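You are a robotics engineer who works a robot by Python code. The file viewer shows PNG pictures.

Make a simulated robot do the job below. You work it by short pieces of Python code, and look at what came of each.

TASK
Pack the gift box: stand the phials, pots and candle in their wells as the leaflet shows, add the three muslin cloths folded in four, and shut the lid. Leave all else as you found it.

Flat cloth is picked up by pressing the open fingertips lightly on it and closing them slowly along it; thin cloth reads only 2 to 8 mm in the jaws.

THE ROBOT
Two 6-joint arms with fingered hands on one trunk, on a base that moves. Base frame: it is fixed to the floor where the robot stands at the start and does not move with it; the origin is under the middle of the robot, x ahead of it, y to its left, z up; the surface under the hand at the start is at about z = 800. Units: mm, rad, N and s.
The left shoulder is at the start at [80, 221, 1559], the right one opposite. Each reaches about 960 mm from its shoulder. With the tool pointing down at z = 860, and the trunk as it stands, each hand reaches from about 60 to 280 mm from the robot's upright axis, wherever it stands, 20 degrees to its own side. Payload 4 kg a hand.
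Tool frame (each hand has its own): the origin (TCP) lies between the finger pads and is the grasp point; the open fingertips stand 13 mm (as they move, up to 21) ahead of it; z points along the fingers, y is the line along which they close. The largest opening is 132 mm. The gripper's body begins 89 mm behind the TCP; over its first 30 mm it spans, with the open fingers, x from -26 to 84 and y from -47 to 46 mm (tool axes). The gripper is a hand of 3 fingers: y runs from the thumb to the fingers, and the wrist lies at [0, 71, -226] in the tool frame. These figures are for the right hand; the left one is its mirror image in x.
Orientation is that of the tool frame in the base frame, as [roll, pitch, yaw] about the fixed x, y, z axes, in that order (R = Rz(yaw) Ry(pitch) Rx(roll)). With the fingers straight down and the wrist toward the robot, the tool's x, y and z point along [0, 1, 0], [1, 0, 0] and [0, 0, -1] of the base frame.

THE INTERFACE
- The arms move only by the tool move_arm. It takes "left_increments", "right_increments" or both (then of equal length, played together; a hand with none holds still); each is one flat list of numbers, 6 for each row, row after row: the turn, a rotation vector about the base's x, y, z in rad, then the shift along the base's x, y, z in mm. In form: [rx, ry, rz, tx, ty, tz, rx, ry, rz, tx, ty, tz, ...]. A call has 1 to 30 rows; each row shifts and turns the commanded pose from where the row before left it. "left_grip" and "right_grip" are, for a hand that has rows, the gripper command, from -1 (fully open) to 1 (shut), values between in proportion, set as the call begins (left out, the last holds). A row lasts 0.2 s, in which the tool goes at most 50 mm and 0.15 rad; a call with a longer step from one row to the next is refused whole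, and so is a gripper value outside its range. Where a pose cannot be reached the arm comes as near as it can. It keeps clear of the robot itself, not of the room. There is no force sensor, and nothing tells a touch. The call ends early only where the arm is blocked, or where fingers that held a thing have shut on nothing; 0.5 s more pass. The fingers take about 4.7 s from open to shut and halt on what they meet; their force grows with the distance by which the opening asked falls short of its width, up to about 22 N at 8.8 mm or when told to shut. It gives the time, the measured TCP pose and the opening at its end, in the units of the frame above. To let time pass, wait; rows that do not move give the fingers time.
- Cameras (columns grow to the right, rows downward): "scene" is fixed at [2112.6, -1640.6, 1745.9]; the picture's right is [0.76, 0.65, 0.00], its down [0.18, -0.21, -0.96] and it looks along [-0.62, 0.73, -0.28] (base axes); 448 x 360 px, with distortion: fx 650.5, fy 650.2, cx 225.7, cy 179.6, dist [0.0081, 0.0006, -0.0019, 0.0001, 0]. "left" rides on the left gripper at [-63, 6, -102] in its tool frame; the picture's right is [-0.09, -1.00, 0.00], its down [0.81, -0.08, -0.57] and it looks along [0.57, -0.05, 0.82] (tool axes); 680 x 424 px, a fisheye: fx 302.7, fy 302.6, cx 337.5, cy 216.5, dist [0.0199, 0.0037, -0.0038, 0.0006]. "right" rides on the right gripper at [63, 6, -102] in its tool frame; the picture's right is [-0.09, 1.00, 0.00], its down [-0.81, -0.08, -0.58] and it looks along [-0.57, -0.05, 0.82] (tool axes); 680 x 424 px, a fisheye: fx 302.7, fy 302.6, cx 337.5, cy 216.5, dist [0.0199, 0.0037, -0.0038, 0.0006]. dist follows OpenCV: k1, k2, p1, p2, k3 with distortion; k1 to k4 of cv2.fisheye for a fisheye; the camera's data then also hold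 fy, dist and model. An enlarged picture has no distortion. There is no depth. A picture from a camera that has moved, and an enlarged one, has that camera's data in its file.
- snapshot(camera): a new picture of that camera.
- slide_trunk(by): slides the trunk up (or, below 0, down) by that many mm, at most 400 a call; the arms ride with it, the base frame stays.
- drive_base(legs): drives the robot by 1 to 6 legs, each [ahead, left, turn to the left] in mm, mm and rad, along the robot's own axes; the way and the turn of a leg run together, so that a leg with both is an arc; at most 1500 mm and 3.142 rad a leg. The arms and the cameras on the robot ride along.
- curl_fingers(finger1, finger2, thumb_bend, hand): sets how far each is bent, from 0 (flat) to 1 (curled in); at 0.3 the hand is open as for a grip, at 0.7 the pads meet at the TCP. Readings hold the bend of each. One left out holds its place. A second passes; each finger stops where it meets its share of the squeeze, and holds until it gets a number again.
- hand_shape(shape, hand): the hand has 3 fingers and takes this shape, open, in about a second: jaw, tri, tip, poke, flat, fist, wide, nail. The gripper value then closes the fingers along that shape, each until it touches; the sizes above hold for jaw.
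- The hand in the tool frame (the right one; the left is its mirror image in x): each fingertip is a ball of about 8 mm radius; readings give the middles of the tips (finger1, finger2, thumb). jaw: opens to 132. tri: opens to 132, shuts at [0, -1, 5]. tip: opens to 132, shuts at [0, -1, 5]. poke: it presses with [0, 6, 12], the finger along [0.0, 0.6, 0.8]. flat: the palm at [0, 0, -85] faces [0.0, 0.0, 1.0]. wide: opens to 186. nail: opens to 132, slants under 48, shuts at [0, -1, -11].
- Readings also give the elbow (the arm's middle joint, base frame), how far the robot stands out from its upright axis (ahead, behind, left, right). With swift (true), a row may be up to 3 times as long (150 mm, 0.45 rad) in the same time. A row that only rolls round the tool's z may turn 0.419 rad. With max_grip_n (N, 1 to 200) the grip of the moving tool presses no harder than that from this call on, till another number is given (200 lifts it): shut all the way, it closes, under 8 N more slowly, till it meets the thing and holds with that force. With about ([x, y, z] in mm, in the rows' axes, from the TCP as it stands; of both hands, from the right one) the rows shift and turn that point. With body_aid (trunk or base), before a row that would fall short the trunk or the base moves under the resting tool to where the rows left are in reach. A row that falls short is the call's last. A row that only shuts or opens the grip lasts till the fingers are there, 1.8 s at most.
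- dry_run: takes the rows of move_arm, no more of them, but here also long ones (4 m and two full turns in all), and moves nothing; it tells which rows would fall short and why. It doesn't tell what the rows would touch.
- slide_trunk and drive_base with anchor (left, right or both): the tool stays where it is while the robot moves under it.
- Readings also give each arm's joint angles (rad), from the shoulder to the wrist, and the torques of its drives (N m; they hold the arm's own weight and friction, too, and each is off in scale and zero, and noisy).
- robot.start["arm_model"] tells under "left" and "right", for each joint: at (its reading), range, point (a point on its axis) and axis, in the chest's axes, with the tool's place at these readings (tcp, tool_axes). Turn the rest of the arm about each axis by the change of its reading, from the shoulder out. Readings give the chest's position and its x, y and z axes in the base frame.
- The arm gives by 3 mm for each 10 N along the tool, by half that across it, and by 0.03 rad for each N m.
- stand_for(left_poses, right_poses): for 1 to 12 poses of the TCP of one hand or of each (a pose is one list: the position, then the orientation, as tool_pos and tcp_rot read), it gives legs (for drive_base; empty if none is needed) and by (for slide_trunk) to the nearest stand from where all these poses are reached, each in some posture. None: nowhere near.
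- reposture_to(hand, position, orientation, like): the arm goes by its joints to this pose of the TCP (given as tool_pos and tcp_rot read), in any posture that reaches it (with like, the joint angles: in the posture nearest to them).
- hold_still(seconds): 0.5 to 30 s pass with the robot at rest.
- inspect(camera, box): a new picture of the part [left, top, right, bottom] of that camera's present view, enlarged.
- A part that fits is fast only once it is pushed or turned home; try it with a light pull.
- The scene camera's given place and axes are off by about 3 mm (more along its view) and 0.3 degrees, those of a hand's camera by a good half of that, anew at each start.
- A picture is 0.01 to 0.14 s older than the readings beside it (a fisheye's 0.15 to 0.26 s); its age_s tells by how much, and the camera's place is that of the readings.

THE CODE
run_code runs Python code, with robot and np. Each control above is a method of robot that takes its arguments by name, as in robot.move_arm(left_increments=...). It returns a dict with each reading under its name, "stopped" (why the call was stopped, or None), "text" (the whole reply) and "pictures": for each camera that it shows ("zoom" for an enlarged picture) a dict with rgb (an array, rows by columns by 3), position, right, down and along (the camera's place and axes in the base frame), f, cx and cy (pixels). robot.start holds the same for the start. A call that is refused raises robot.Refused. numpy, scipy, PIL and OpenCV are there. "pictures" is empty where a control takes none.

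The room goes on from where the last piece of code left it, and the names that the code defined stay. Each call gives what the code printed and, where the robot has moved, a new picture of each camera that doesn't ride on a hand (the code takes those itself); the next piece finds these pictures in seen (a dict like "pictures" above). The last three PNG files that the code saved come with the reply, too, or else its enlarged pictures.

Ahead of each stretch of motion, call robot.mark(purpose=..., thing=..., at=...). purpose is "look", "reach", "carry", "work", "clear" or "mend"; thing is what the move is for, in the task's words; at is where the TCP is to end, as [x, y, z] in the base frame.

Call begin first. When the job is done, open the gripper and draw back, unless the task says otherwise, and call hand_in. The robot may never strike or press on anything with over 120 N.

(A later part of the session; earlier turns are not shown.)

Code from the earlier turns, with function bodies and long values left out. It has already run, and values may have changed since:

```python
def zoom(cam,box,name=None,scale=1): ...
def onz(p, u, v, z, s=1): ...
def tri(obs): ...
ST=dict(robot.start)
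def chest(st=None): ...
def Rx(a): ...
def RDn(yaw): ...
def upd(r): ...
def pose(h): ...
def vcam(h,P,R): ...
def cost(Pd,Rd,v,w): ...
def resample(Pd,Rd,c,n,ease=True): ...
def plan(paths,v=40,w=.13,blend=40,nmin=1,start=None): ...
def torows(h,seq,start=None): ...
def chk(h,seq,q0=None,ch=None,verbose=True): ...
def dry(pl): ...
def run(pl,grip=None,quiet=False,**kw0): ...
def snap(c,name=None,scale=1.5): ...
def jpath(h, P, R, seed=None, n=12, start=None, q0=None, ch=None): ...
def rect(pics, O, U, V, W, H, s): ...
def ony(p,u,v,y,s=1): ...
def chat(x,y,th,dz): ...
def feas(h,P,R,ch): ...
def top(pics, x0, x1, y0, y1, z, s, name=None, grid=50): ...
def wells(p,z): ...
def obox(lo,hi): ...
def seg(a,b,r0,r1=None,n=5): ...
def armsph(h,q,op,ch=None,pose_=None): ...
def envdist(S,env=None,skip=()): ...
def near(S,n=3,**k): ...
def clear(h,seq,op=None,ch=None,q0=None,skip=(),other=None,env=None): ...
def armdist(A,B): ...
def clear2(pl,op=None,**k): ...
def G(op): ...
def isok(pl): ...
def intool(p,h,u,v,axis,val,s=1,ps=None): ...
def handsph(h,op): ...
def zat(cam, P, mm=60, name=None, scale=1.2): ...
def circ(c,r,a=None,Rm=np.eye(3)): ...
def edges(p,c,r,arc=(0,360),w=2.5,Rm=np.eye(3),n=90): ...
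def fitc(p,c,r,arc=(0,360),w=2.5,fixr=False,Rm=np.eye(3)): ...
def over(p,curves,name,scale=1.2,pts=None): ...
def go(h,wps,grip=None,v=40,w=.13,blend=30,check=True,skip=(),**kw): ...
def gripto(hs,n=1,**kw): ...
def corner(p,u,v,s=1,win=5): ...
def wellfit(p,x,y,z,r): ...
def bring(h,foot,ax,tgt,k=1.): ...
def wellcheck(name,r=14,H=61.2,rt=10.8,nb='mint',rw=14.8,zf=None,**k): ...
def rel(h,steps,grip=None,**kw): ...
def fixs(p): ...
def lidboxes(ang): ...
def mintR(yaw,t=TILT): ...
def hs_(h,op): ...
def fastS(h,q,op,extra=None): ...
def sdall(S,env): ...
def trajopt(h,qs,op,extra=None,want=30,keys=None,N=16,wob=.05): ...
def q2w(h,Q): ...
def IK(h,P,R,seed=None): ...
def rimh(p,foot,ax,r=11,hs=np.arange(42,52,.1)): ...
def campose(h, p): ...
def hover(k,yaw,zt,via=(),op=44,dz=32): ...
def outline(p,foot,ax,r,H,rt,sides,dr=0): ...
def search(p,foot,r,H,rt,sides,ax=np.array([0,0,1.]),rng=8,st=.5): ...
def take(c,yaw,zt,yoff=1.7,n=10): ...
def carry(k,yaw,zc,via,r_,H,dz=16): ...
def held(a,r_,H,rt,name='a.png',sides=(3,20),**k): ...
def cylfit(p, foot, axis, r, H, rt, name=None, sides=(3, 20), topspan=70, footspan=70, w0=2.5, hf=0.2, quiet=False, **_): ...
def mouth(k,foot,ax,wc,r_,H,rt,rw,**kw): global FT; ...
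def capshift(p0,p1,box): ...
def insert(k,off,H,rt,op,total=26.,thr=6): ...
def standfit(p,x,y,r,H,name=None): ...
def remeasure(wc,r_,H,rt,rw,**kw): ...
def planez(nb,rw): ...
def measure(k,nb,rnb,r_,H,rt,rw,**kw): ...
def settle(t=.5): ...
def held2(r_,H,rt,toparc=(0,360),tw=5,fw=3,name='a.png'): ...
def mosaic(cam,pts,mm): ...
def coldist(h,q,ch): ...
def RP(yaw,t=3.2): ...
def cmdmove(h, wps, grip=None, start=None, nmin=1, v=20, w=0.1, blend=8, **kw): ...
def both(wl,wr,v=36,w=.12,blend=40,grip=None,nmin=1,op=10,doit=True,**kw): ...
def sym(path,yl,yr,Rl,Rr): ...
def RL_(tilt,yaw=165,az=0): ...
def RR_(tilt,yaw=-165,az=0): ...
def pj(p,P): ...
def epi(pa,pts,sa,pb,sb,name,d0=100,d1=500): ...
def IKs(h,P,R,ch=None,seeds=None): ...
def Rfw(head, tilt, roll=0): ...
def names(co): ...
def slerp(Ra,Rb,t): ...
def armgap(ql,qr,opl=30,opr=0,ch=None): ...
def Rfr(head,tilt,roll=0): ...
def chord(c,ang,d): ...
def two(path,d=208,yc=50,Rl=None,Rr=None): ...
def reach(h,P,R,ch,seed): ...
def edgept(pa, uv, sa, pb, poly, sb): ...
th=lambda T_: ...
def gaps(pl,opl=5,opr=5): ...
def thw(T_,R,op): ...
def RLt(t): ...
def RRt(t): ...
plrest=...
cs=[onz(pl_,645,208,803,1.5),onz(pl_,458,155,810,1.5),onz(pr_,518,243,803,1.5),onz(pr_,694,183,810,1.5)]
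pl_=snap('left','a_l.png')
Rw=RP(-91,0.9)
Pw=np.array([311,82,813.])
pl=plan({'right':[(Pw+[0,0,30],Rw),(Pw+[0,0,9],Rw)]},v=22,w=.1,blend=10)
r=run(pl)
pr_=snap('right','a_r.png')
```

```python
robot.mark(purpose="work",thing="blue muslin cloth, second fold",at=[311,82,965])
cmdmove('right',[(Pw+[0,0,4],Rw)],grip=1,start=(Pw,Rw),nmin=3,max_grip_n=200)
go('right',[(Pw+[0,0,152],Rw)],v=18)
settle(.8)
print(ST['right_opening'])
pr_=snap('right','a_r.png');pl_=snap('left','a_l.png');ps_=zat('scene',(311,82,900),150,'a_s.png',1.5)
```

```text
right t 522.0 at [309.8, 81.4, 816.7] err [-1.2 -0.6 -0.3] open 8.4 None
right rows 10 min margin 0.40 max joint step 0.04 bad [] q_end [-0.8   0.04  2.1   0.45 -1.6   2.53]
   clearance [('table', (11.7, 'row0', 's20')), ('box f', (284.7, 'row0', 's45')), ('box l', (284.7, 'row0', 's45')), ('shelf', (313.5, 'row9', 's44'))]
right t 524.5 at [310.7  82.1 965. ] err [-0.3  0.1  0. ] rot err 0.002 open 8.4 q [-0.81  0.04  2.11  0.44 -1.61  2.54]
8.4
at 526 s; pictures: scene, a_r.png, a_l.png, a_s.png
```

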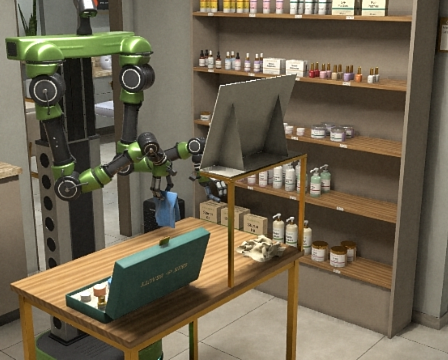

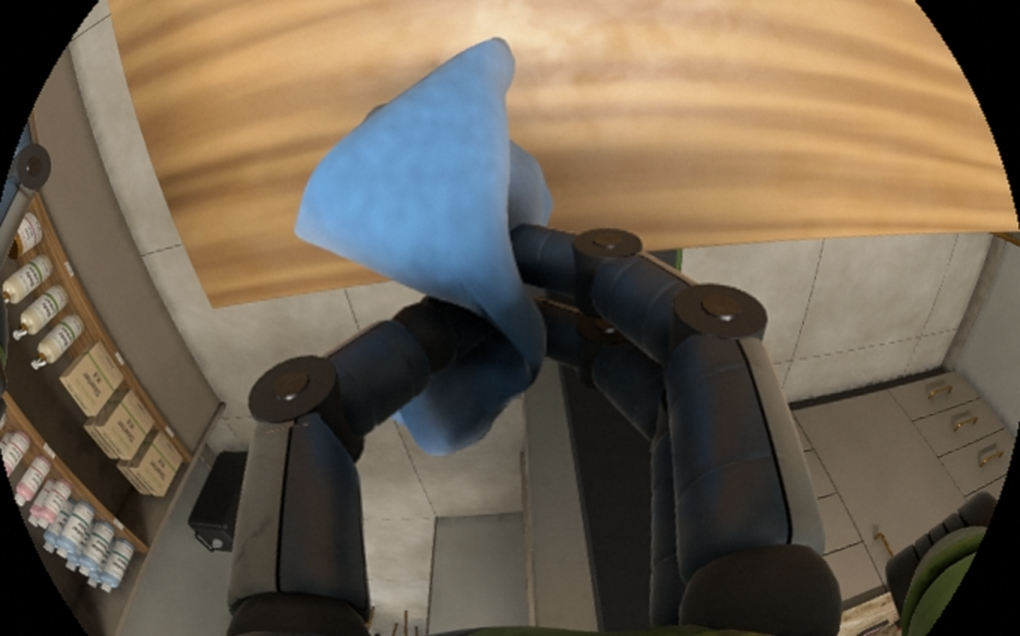

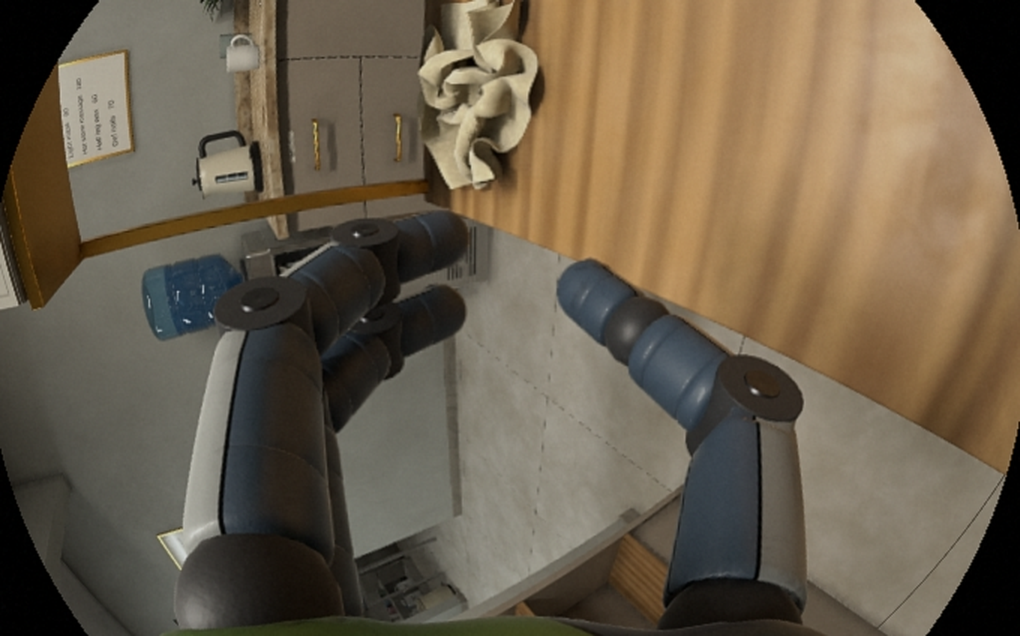

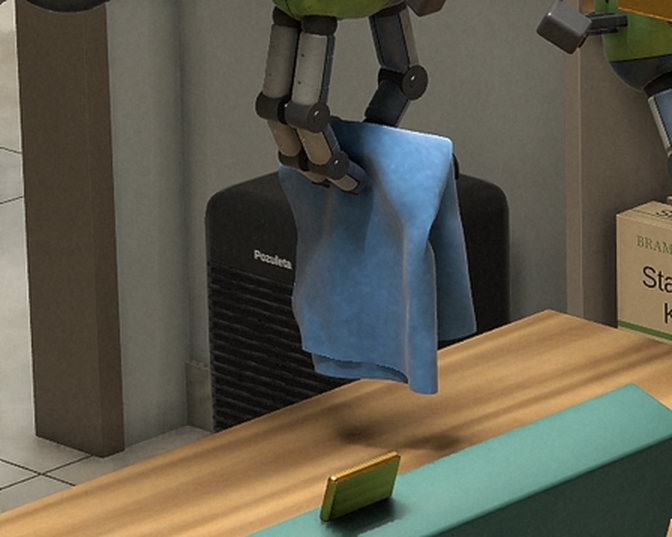

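```python
robot.mark(purpose="carry",thing="blue muslin cloth",at=[612,-312,865])
R4=Rx(4)@RDn(-90)
pl=plan({'right':[(np.array([470,-30,962.]),Rw),(np.array([590,-105,945.]),Rx(2)@RDn(-90)),(np.array([606,-140,933.]),R4)]},v=30,w=.1,blend=50)
clear2(pl,10)
if isok(pl): run(pl)
settle(.8)
pr_=snap('right','a_r.png');ps_=zat('scene',(600,-200,900),200,'a_s.png',1.5)
```

```text
right rows 14 min margin 0.25 max joint step 0.09 bad [] q_end [-0.03  0.48  1.36  0.78 -1.74  1.79]
   clearance [('lid front', (81.8, 'row13', 's44')), ('lid l', (81.8, 'row13', 's44')), ('leaflet', (82.8, 'row12', 's47')), ('shelf', (84.5, 'row12', 's47'))]
   between arms 69
right t 529.8 at [ 606.2 -140.3  933. ] err [ 0.2 -0.3  0. ] rot err 0.008 open 8.4 q [-0.03  0.47  1.39  0.79 -1.75  1.79]
at 533 s; pictures: scene, a_r.png, a_s.png
```

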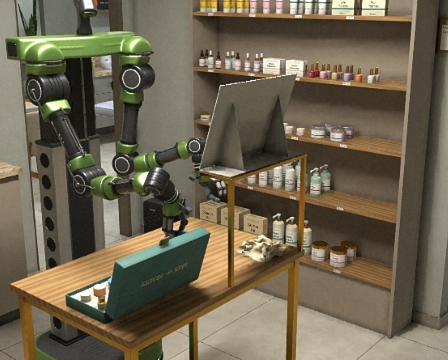

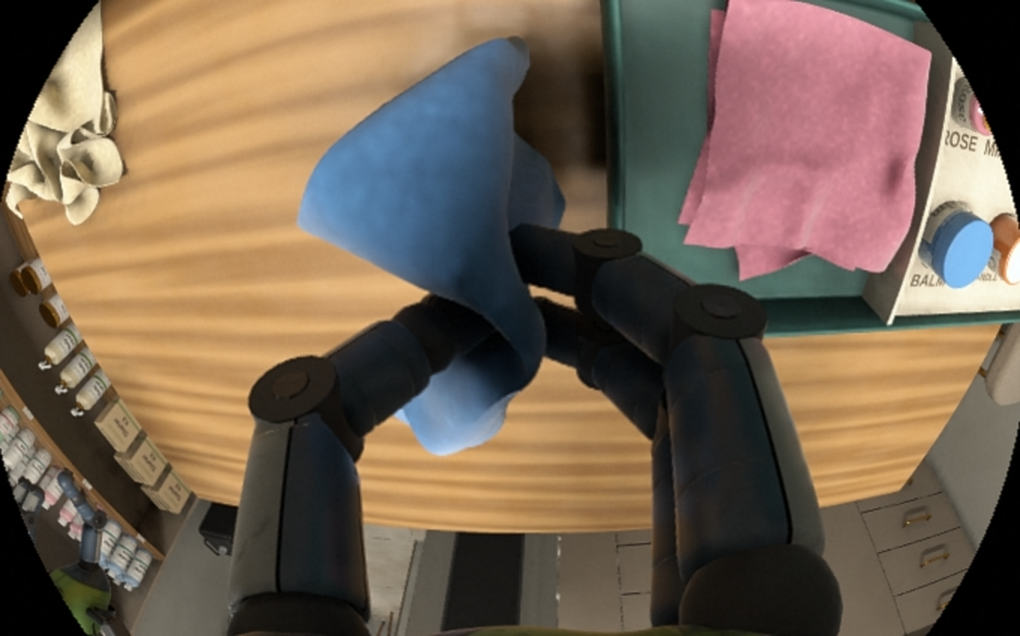

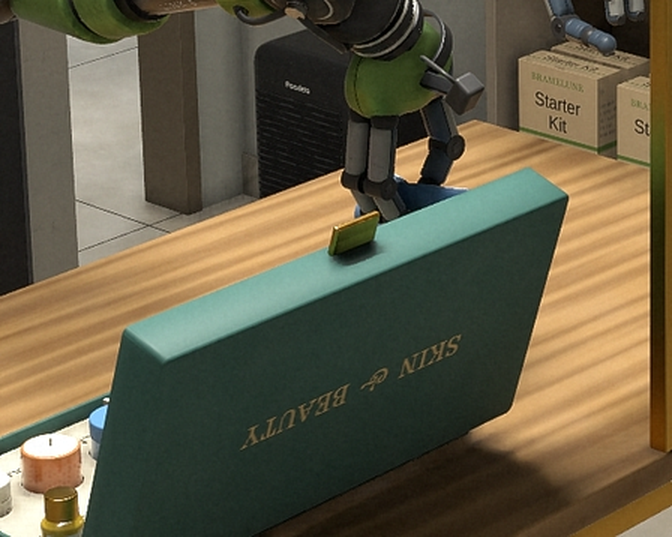

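```python
top([pr_],480,740,-420,-120,815,3,'a_t.png',grid=20)
R20=Rx(20)@RDn(-90)
wps=[(np.array([607,-185,925.]),Rx(10)@RDn(-90)),(np.array([610,-232,893.]),Rx(16)@RDn(-90)),(np.array([613,-275,872.]),R20),(np.array([615,-314,863.]),R20)]
pl=plan({'right':wps},v=16,w=.06,blend=20);clear2(pl,10);print(isok(pl))
cz3=zoom('right',[0,0,120,170],'a_c.png',1.2)
```

```text
right rows 13 min margin 0.20 max joint step 0.08 bad [] q_end [ 0.37  0.66  0.76  0.98 -1.8   1.25]
   clearance [('rose', (22.2, 'row12', 's5')), ('balm_in', (22.3, 'row12', 's15')), ('insert', (37.0, 'row12', 's2')), ('table', (45.9, 'row12', 's0'))]
   between arms 330
True
at 534 s; pictures: scene, a_t.png, a_c.png
```

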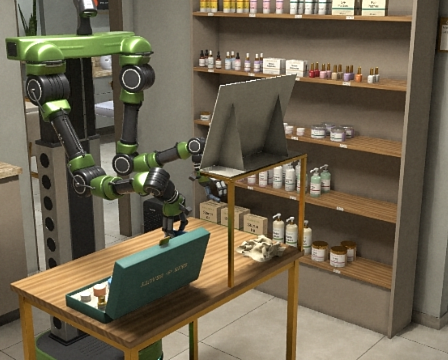

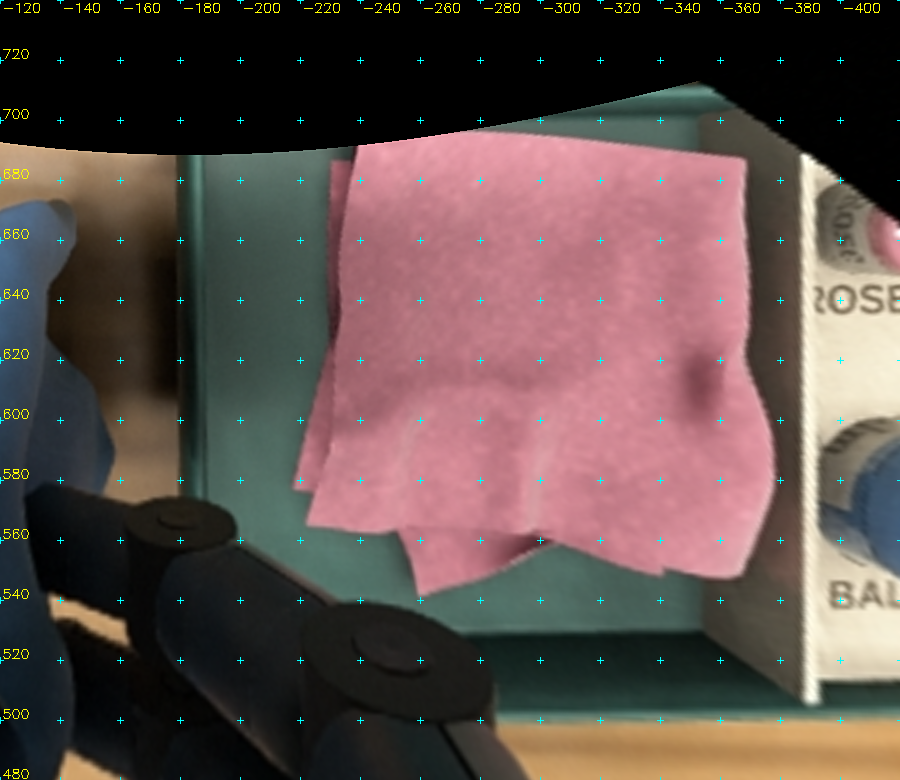

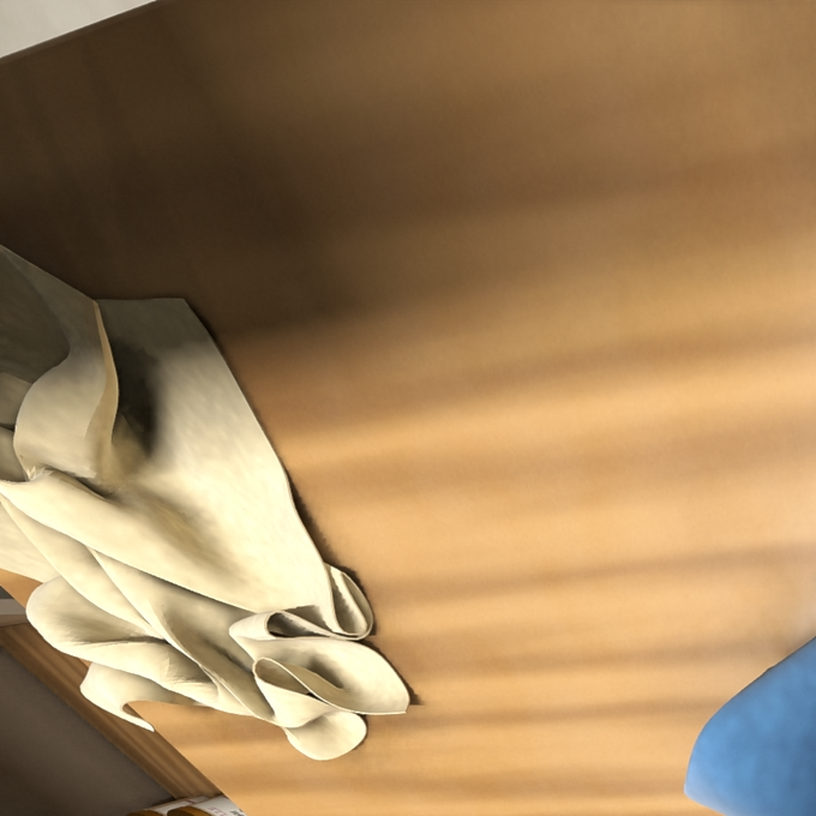

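```python
robot.mark(purpose="carry",thing="blue muslin cloth",at=[615,-314,863])
run(pl);settle(.8)
pr_=snap('right','a_r.png');ps_=zat('scene',(600,-300,870),170,'a_s.png',1.5)
```

```text
right t 537.1 at [ 614.7 -314.8  862.6] err [-0.3 -0.8 -0.4] rot err 0.009 open 8.2 q [ 0.37  0.64  0.81  0.98 -1.82  1.28]
at 538 s; pictures: scene, a_r.png, a_s.png
```

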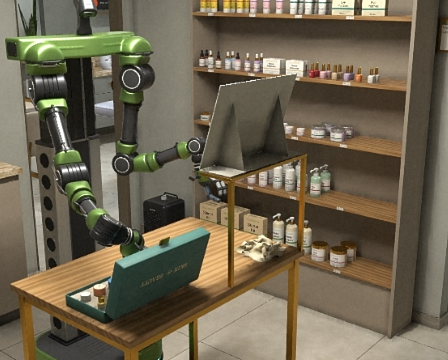

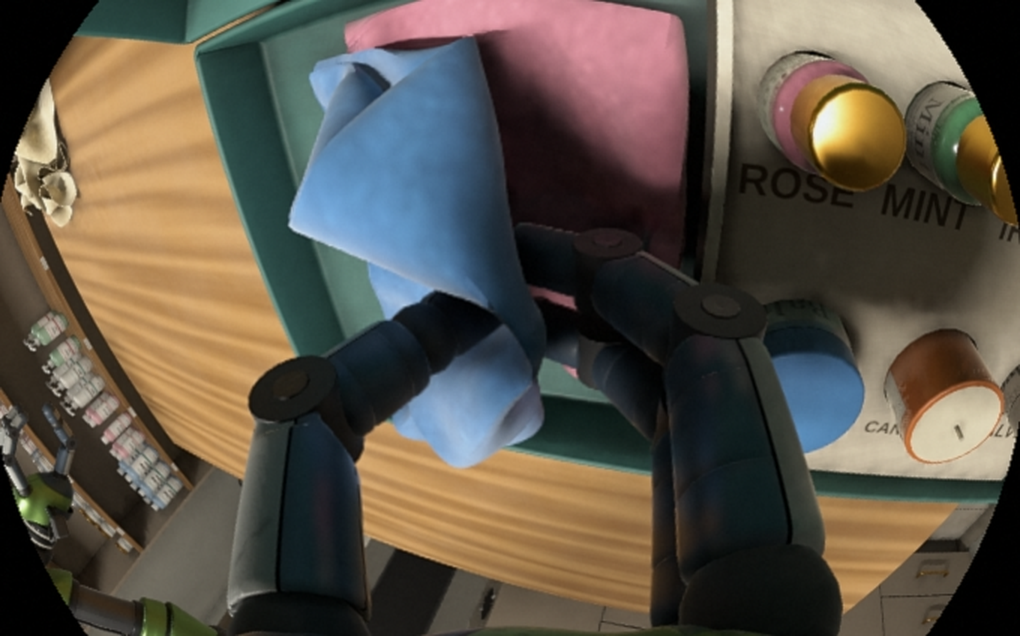

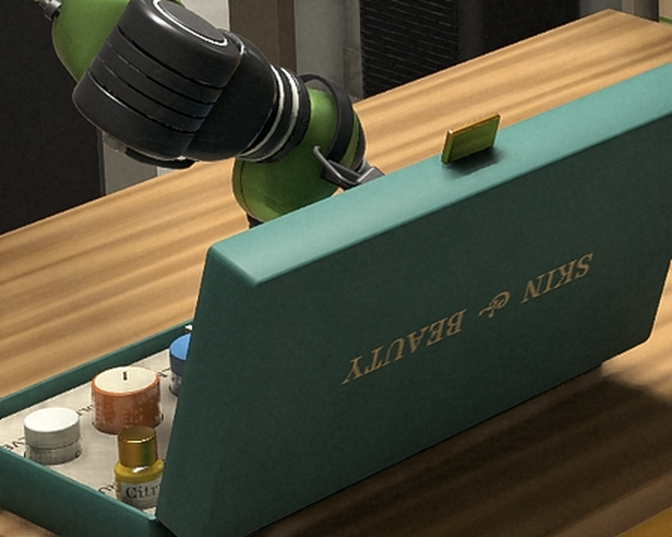

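```python
for uv,z in(((310,75),812),((345,52),818),((370,270),810),((395,420),812),((475,38),850),((291,228),880),((460,465),865)): print(uv,onz(pr_,*uv,z,1.5))
z1=zoom('right',[170,0,400,200],'a_z1.png',1.1)
z2=zoom('right',[220,160,420,330],'a_z2.png',1.1)
z3=zat('left',(610,-270,840),130,'a_z3.png',1.0) if False else None
```

```text
(310, 75) [ 679.83 -217.07  812.  ]
(345, 52) [ 685.21 -241.86  818.  ]
(370, 270) [ 587.53 -222.81  810.  ]
(395, 420) [ 483.35 -208.51  812.  ]
(475, 38) [ 681.17 -306.85  850.  ]
(291, 228) [ 642.02 -260.68  880.  ]
(460, 465) [ 535.06 -285.81  865.  ]
at 538 s; pictures: a_z1.png, a_z2.png
```

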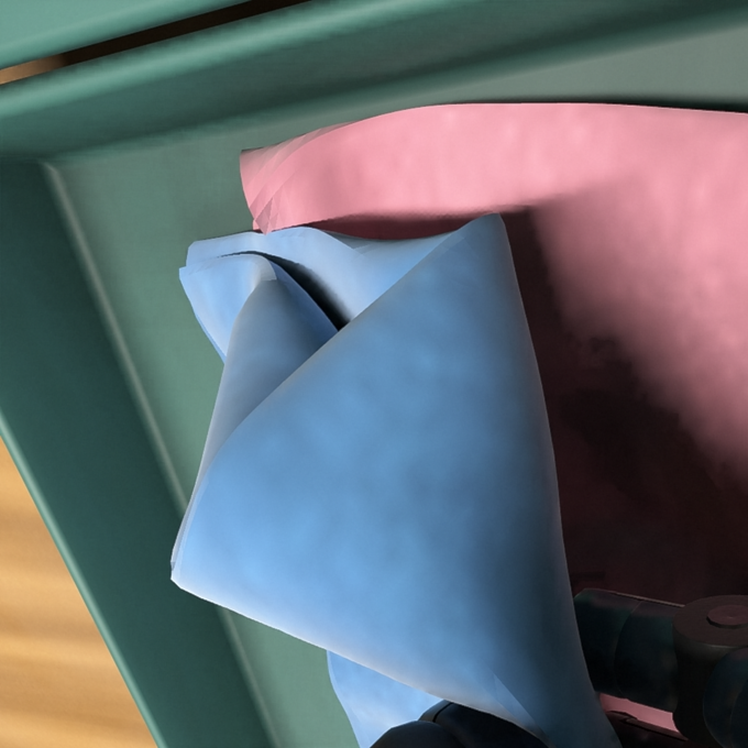

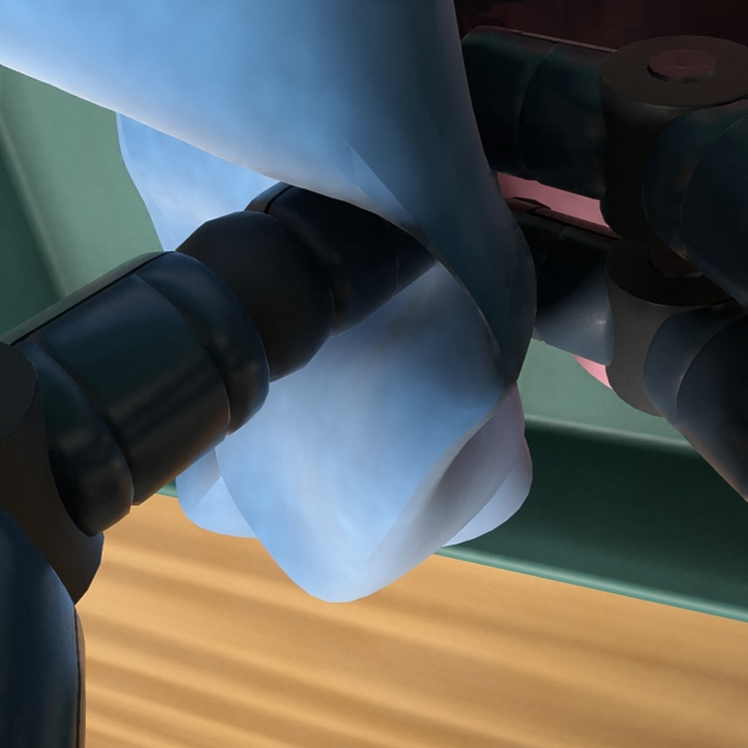

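```python
robot.mark(purpose="clear",thing="blue muslin cloth",at=[590,-290,960])
wps=[(np.array([615,-327,874.]),R20),(np.array([614,-338,898.]),R20),(np.array([596,-305,950.]),Rx(16)@RDn(-90))]
pl=plan({'right':wps},v=14,w=.06,blend=15);clear2(pl,24)
if isok(pl):
    gripto({'right':G(24)},5)
    pr0=snap('right','a_r0.png')
    pl=plan({'right':wps},v=14,w=.06,blend=15);run(pl);settle(.8)
    pr_=snap('right','a_r.png');ps_=zat('scene',(600,-300,870),170,'a_s.png',1.5)
```

```text
right rows 9 min margin 0.03 max joint step 0.10 bad [] q_end [ 0.34  0.54  1.25  1.02 -1.97  1.57]
   clearance [('balm_in', (20.9, 'row0', 's12')), ('rose', (22.5, 'row0', 's3')), ('insert', (33.1, 'row0', 's0')), ('mint', (43.6, 'row1', 's5'))]
   between arms 343
right t 539.7 opening 24.1 tips [[11.2, 19.9, 5.2], [-11.2, 19.7, 5.5], [0.7, -20.7, 3.2]] at [615.0, -314.5, 863.5] None
right t 542.0 at [ 595.3 -304.6  949.9] err [-0.7  0.4 -0.1] rot err 0.002 open 24.1 q [ 0.35  0.53  1.28  1.02 -1.98  1.58]
at 543 s; pictures: scene, a_r0.png, a_r.png, a_s.png
```

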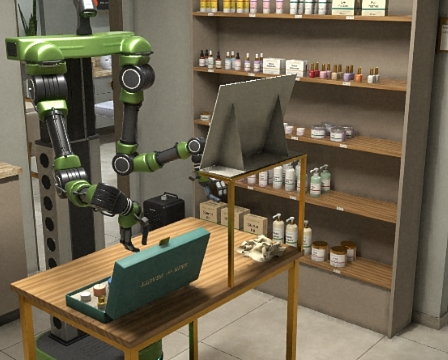

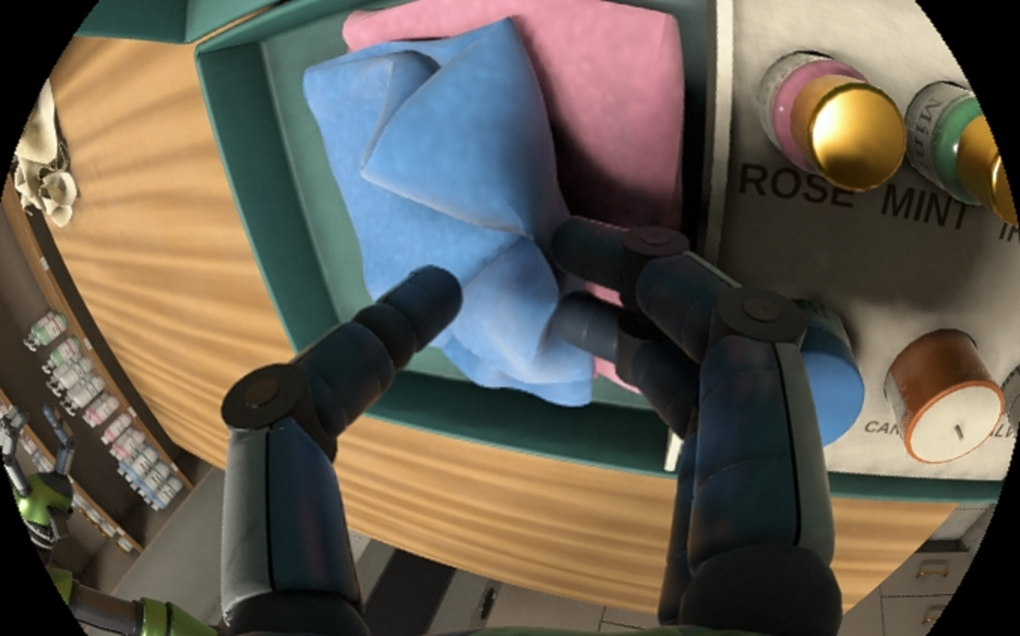

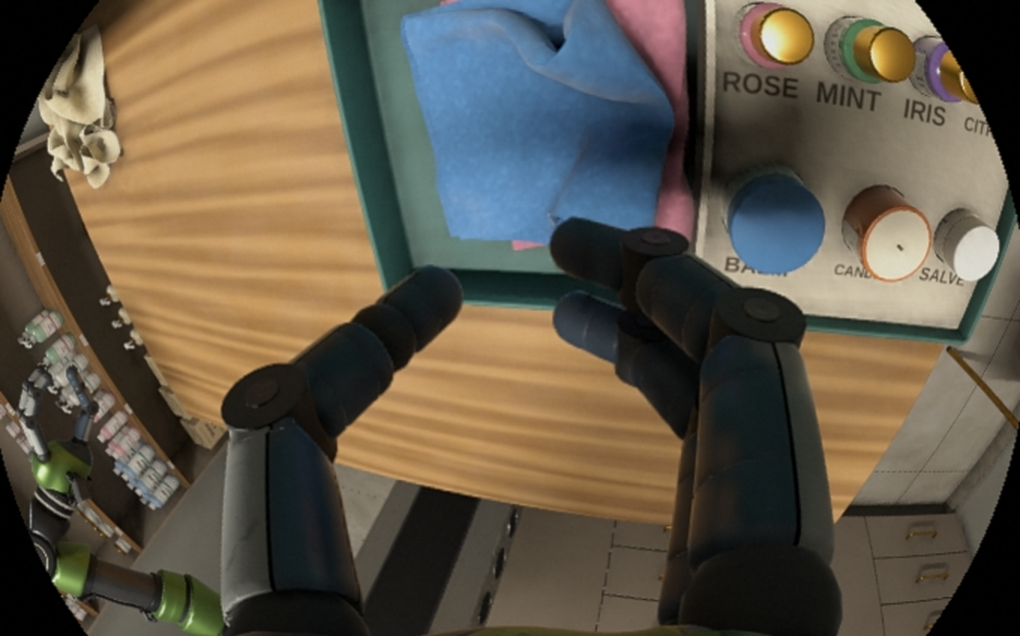

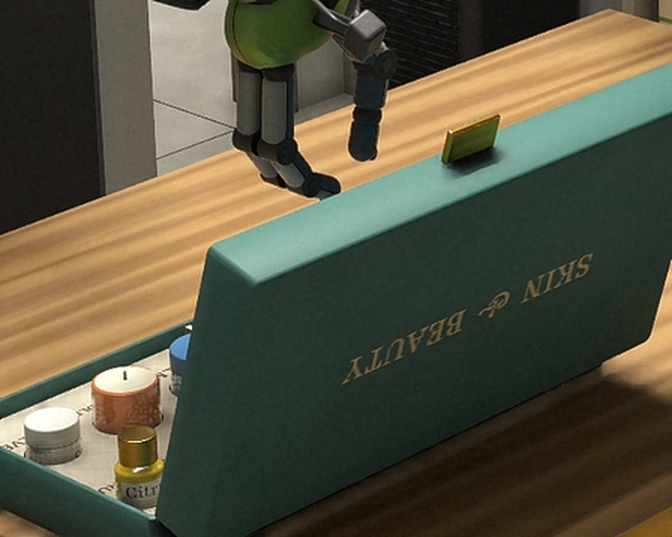

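```python
z1=zoom('right',[250,0,480,180],'a_z1.png',1.3)
top([pr_],480,740,-420,-160,825,3.5,'a_t.png',grid=20)
pb1=pr_
```

```text
at 543 s; pictures: a_z1.png, a_t.png
```

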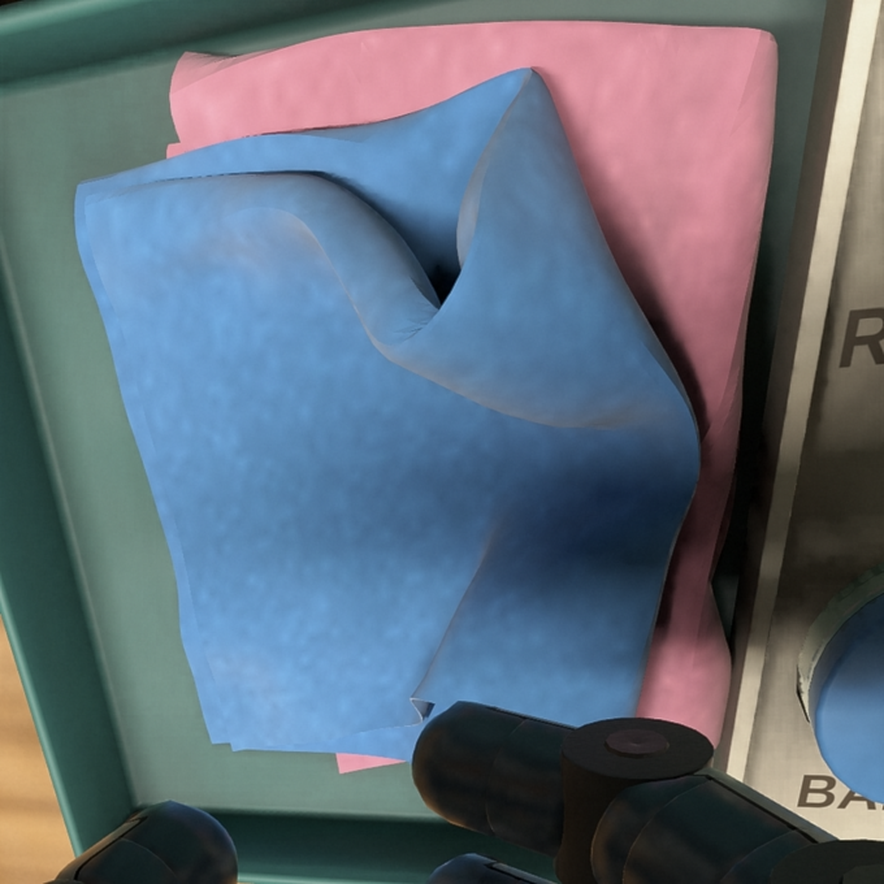

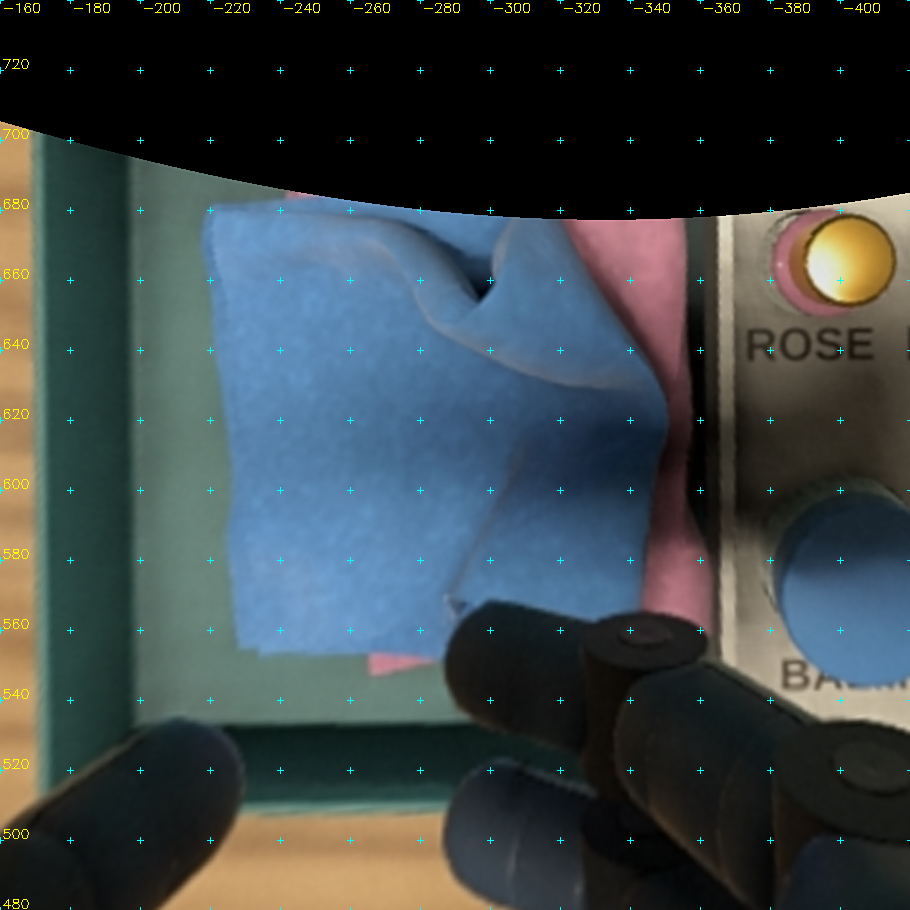

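```python
for nm,R in (('A25',Rfr(0,25,90)),('A32',Rfr(0,32,90)),('A25h',Rfr(-15,28,90)),('B',Rx(-20)@RDn(-90))):
    print(nm)
    wps=[(np.array([630,-255,925.]),R),(np.array([655,-255,850.]),R),(np.array([660,-340,855.]),R)]
    pl=plan({'right':wps},v=25,w=.12,blend=10);clear2(pl,0)
```

```text
A25
right rows 22 min margin 0.00 max joint step 0.12 bad [(1, 6, 0.03), (2, 15, 0.07), (3, 24, 0.11), (4, 31, 0.14), (5, 38, 0.17), (6, 44, 0.2)] q_end [ 0.17  0.57  1.04 -0.04 -1.87 -0.17]
   clearance [('rose', (16.0, 'row21', 's11')), ('insert', (21.5, 'row21', 's10')), ('box b', (32.8, 'row21', 's0')), ('balm_in', (32.9, 'row21', 's25'))]
   between arms 315
A32
right rows 22 min margin 0.00 max joint step 0.12 bad [(1, 5, 0.02), (2, 13, 0.06), (3, 21, 0.09), (4, 27, 0.12), (5, 33, 0.15), (6, 38, 0.17)] q_end [ 0.18  0.47  1.18 -0.03 -1.79 -0.17]
   clearance [('rose', (16.1, 'row21', 's11')), ('insert', (22.5, 'row21', 's10')), ('balm_in', (30.1, 'row21', 's25')), ('box b', (33.2, 'row21', 's0'))]
   between arms 313
A25h
right rows 20 min margin 0.00 max joint step 0.11 bad [(1, 5, 0.02), (2, 12, 0.06), (3, 19, 0.09), (4, 25, 0.11), (5, 30, 0.13), (6, 34, 0.15)] q_end [ 0.15  0.52  1.11  0.02 -1.84  0.12]
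   clearance [('rose', (13.5, 'row19', 's11')), ('insert', (20.9, 'row19', 's10')), ('box b', (30.5, 'row19', 's0')), ('lid back', (34.9, 'row19', 's0'))]
   between arms 313
B
right rows 13 min margin 0.05 max joint step 0.13 bad [] q_end [ 0.14  0.68  0.85  0.34 -1.58  1.43]
   clearance [('lid l', (13.7, 'row8', 's46')), ('rose', (14.2, 'row12', 's2')), ('insert', (22.3, 'row12', 's0')), ('box b', (30.0, 'row12', 's0'))]
   between arms 342
at 543 s; pictures: none, as the robot has not moved
```

```python
RA=Rfr(0,33,90)
wps=[(np.array([612,-290,938.]),Rfr(10,33,25)),(np.array([640,-262,905.]),Rfr(0,38,80)),(np.array([650,-252,885.]),RA)]
pl=plan({'right':wps},v=25,w=.13,blend=15);clear2(pl,10);ok=isok(pl);print(ok)
if ok:
    robot.mark(purpose="mend",thing="blue muslin cloth, smooth the pleat",at=[650,-252,885])
    run(pl,grip={'right':1});settle(.5)
    pb2=snap('right','a_r.png')
    z2=zat('right',(640,-300,835),90,'a_z2.png',1.2)
```

```text
right rows 16 min margin 0.02 max joint step 0.13 bad [] q_end [ 0.02  0.41  1.36 -0.   -1.9  -0.01]
   clearance [('box b', (59.0, 'row15', 's0')), ('lid back', (61.1, 'row15', 's0')), ('box l', (63.4, 'row15', 's0')), ('table', (65.7, 'row15', 's20'))]
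   between arms 313
True
right t 547.3 at [ 649.9 -252.2  884.5] err [-0.1 -0.2 -0.5] rot err 0.007 open 0.0 q [ 0.02  0.4   1.38 -0.   -1.91 -0.02]
at 548 s; pictures: scene, a_r.png, a_z2.png
```

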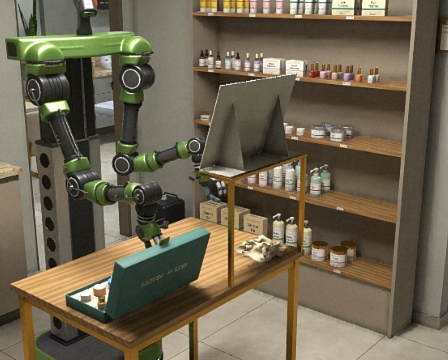

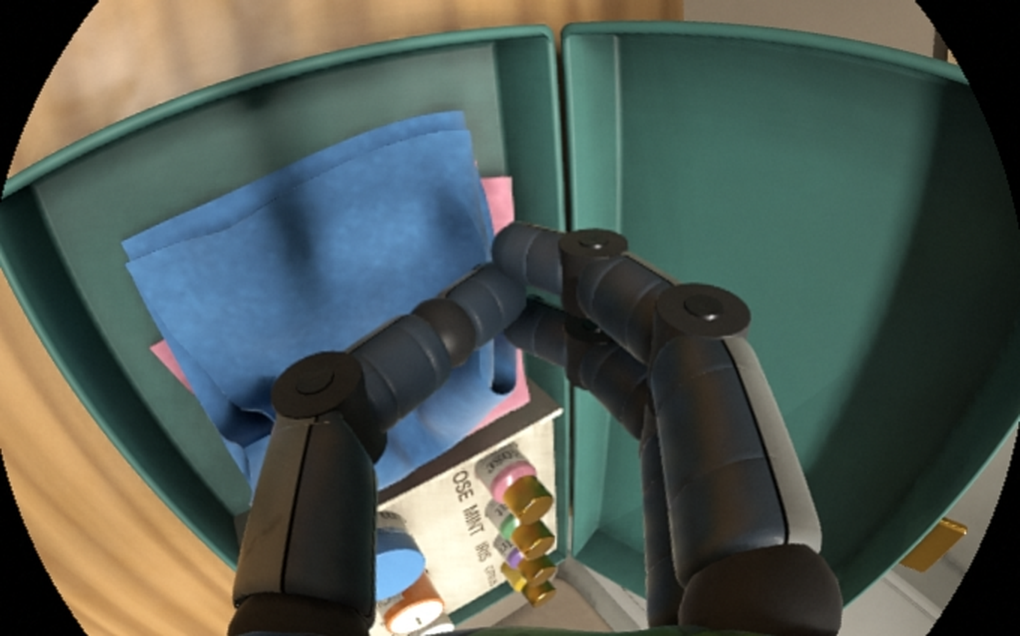

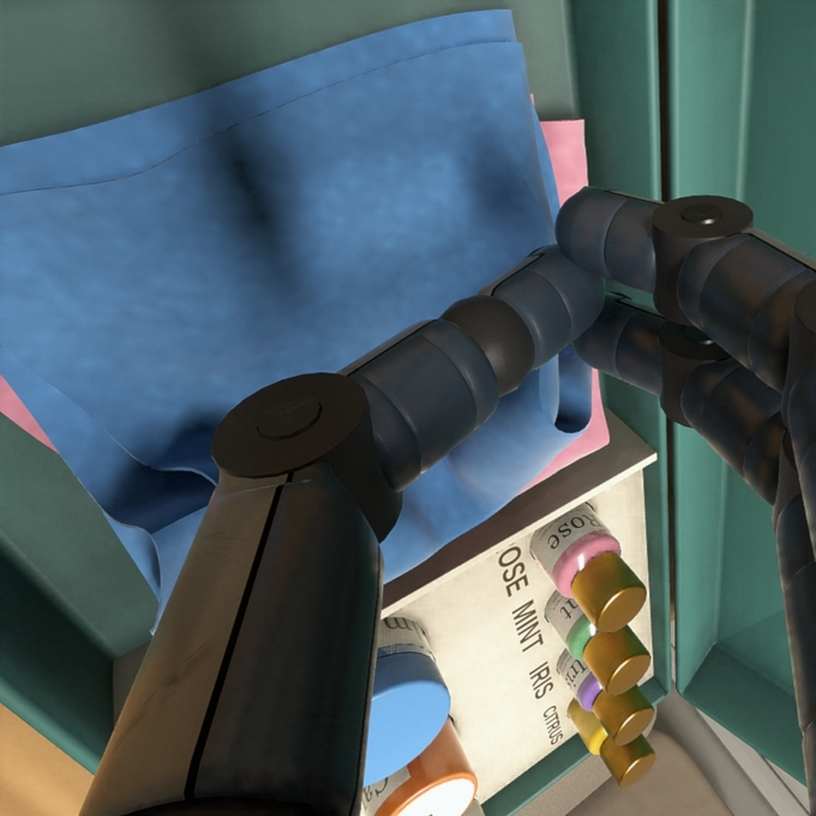

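```python
print('top far end',tri([(z1,88,196,1.3),(z2,521,42,1.2)]))
print('bottom far end',tri([(z1,78,185,1.3),(z2,511,10,1.2)]))
print('top near end',tri([(z1,232,749,1.3),(pb2,126,263,1.5)]))
print('pink fold corner',tri([(z1,775,35,1.3),(z2,609,442,1.2)]))
print('pink far end',tri([(z1,183,52,1.3),(z2,585,120,1.2)]))
epi(z1,[(530,68),(388,355),(413,698),(320,175),(698,450),(560,428)],1.3,z2,1.2,'a_e.png',170,260)
```

```text
top far end (array([ 679.71, -219.58,  819.16]), [0.1, 0.1])
bottom far end (array([ 682.53, -213.27,  810.6 ]), [0.1, 0.1])
top near end (array([ 546.38, -227.89,  810.79]), [0.4, 0.4])
pink fold corner (array([ 685.89, -353.04,  833.4 ]), [1.3, 1.3])
pink far end (array([ 699.64, -244.5 ,  814.77]), [0.1, 0.1])
at 548 s; pictures: a_e.png
```

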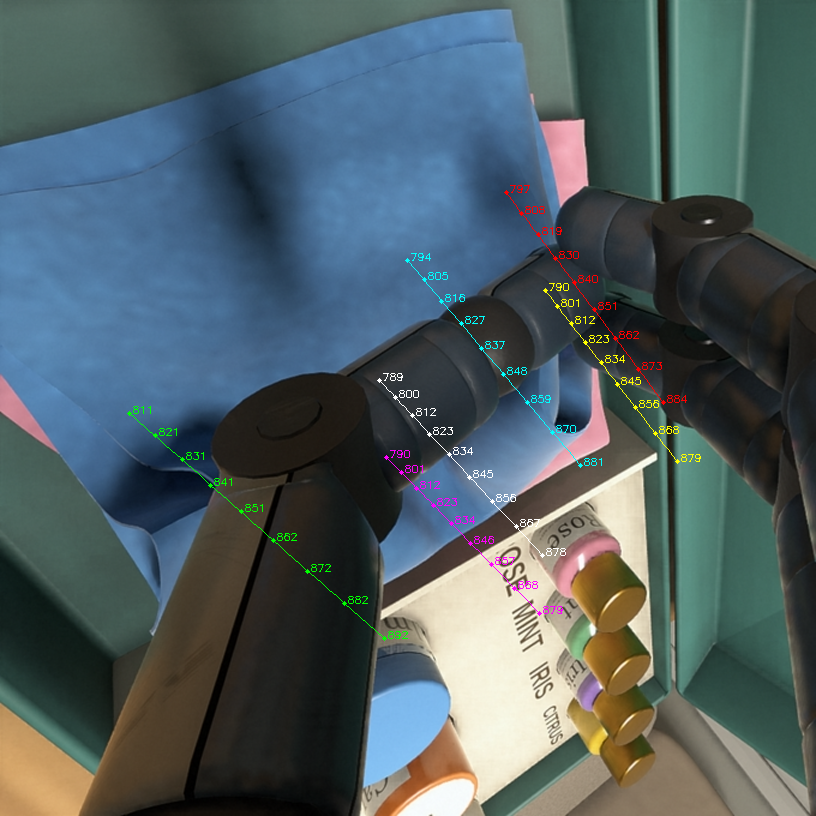

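```python
wps=[(np.array([646,-256,856.]),RA),(np.array([650,-285,853.]),RA),(np.array([662,-338,857.]),RA),(np.array([652,-338,885.]),Rfr(0,37,90)),(np.array([600,-305,925.]),Rfr(0,46,90))]
pl=plan({'right':wps},v=13,w=.1,blend=10);clear2(pl,0);ok=isok(pl);print(ok)
if ok:
    robot.mark(purpose="mend",thing="blue muslin cloth, smooth the pleat",at=[662,-338,857])
    run(pl);settle(.5)
    pb3=snap('right','a_r.png')
    z3=zat('right',(620,-290,835),100,'a_z2.png',1.2)
```

```text
right rows 18 min margin 0.13 max joint step 0.08 bad [] q_end [ 0.14  0.16  1.77  0.01 -1.83 -0.13]
   clearance [('rose', (19.0, 'row9', 's10')), ('insert', (28.6, 'row8', 's10')), ('box b', (33.8, 'row8', 's0')), ('balm_in', (35.6, 'row9', 's25'))]
   between arms 291
True
right t 551.8 at [ 600.4 -304.7  925.2] err [0.4 0.3 0.2] rot err 0.003 open 0.0 q [ 0.14  0.15  1.79  0.01 -1.84 -0.13]
at 552 s; pictures: scene, a_r.png, a_z2.png
```

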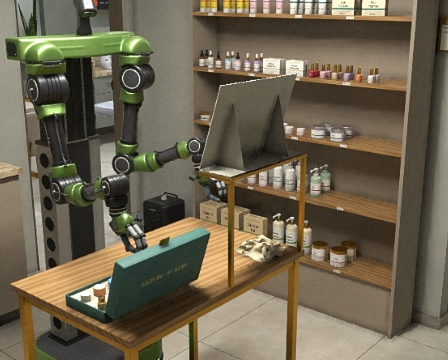

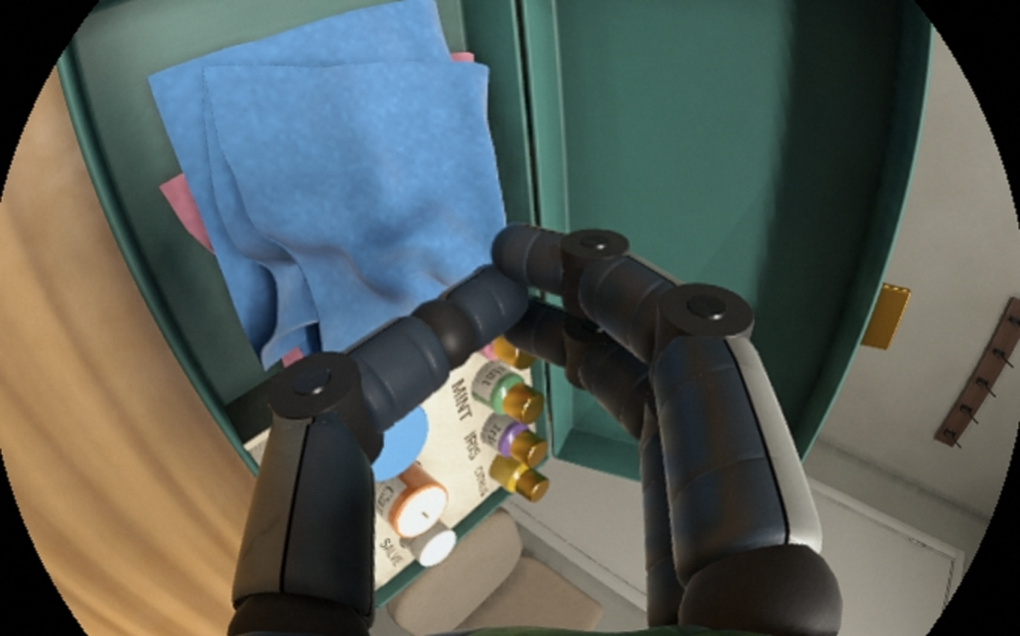

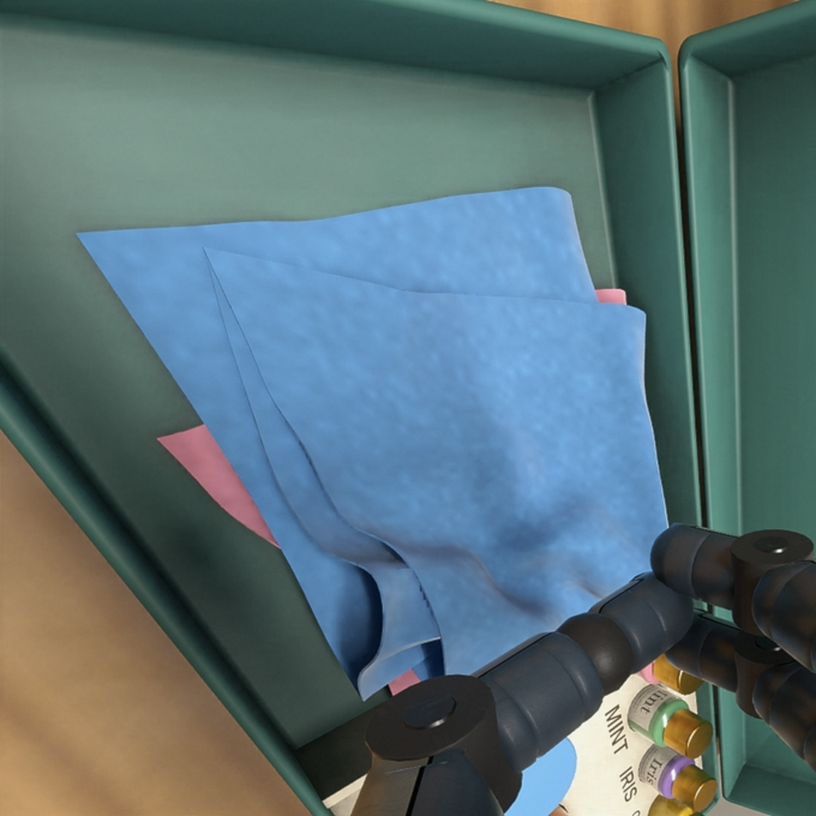

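```python
for nm,uv,z in(('bot near',(78,235),807),('top near',(205,248),811),('bot far',(565,190),811),('top far',(645,312),823),('bot near fold',(362,700),825)): print(nm,onz(z3,*uv,z,1.2))
robot.mark(purpose="clear",thing="blue muslin cloth",at=[545,-300,945])
pl=plan({'right':[(np.array([550,-305,940.]),Rfr(0,46,90))]},v=14,w=.1,nmin=6);clear2(pl,50)
if isok(pl):
    run(pl,grip={'right':G(50)});settle(.5)
    pb4=snap('right','a_r.png')
    z4=zat('right',(620,-300,835),100,'a_z2.png',1.2)
```

```text
bot near [ 546.46 -221.15  807.  ]
top near [ 567.76 -224.69  811.  ]
bot far [ 679.46 -213.15  811.  ]
top far [ 700.29 -251.62  823.  ]
bot near fold [ 547.58 -348.72  825.  ]
right rows 6 min margin 0.10 max joint step 0.04 bad [] q_end [ 0.16  0.05  1.96  0.02 -1.9  -0.15]
   clearance [('box f', (68.1, 'row3', 's20')), ('balm_in', (80.3, 'row0', 's20')), ('insert', (86.4, 'row0', 's20')), ('table', (91.4, 'row0', 's20'))]
   between arms 273
right t 554.0 at [ 550.4 -305.4  940.4] err [ 0.4 -0.4  0.4] rot err 0.007 open 50.5 q [ 0.16  0.04  1.97  0.02 -1.9  -0.15]
at 554 s; pictures: scene, a_r.png, a_z2.png
```

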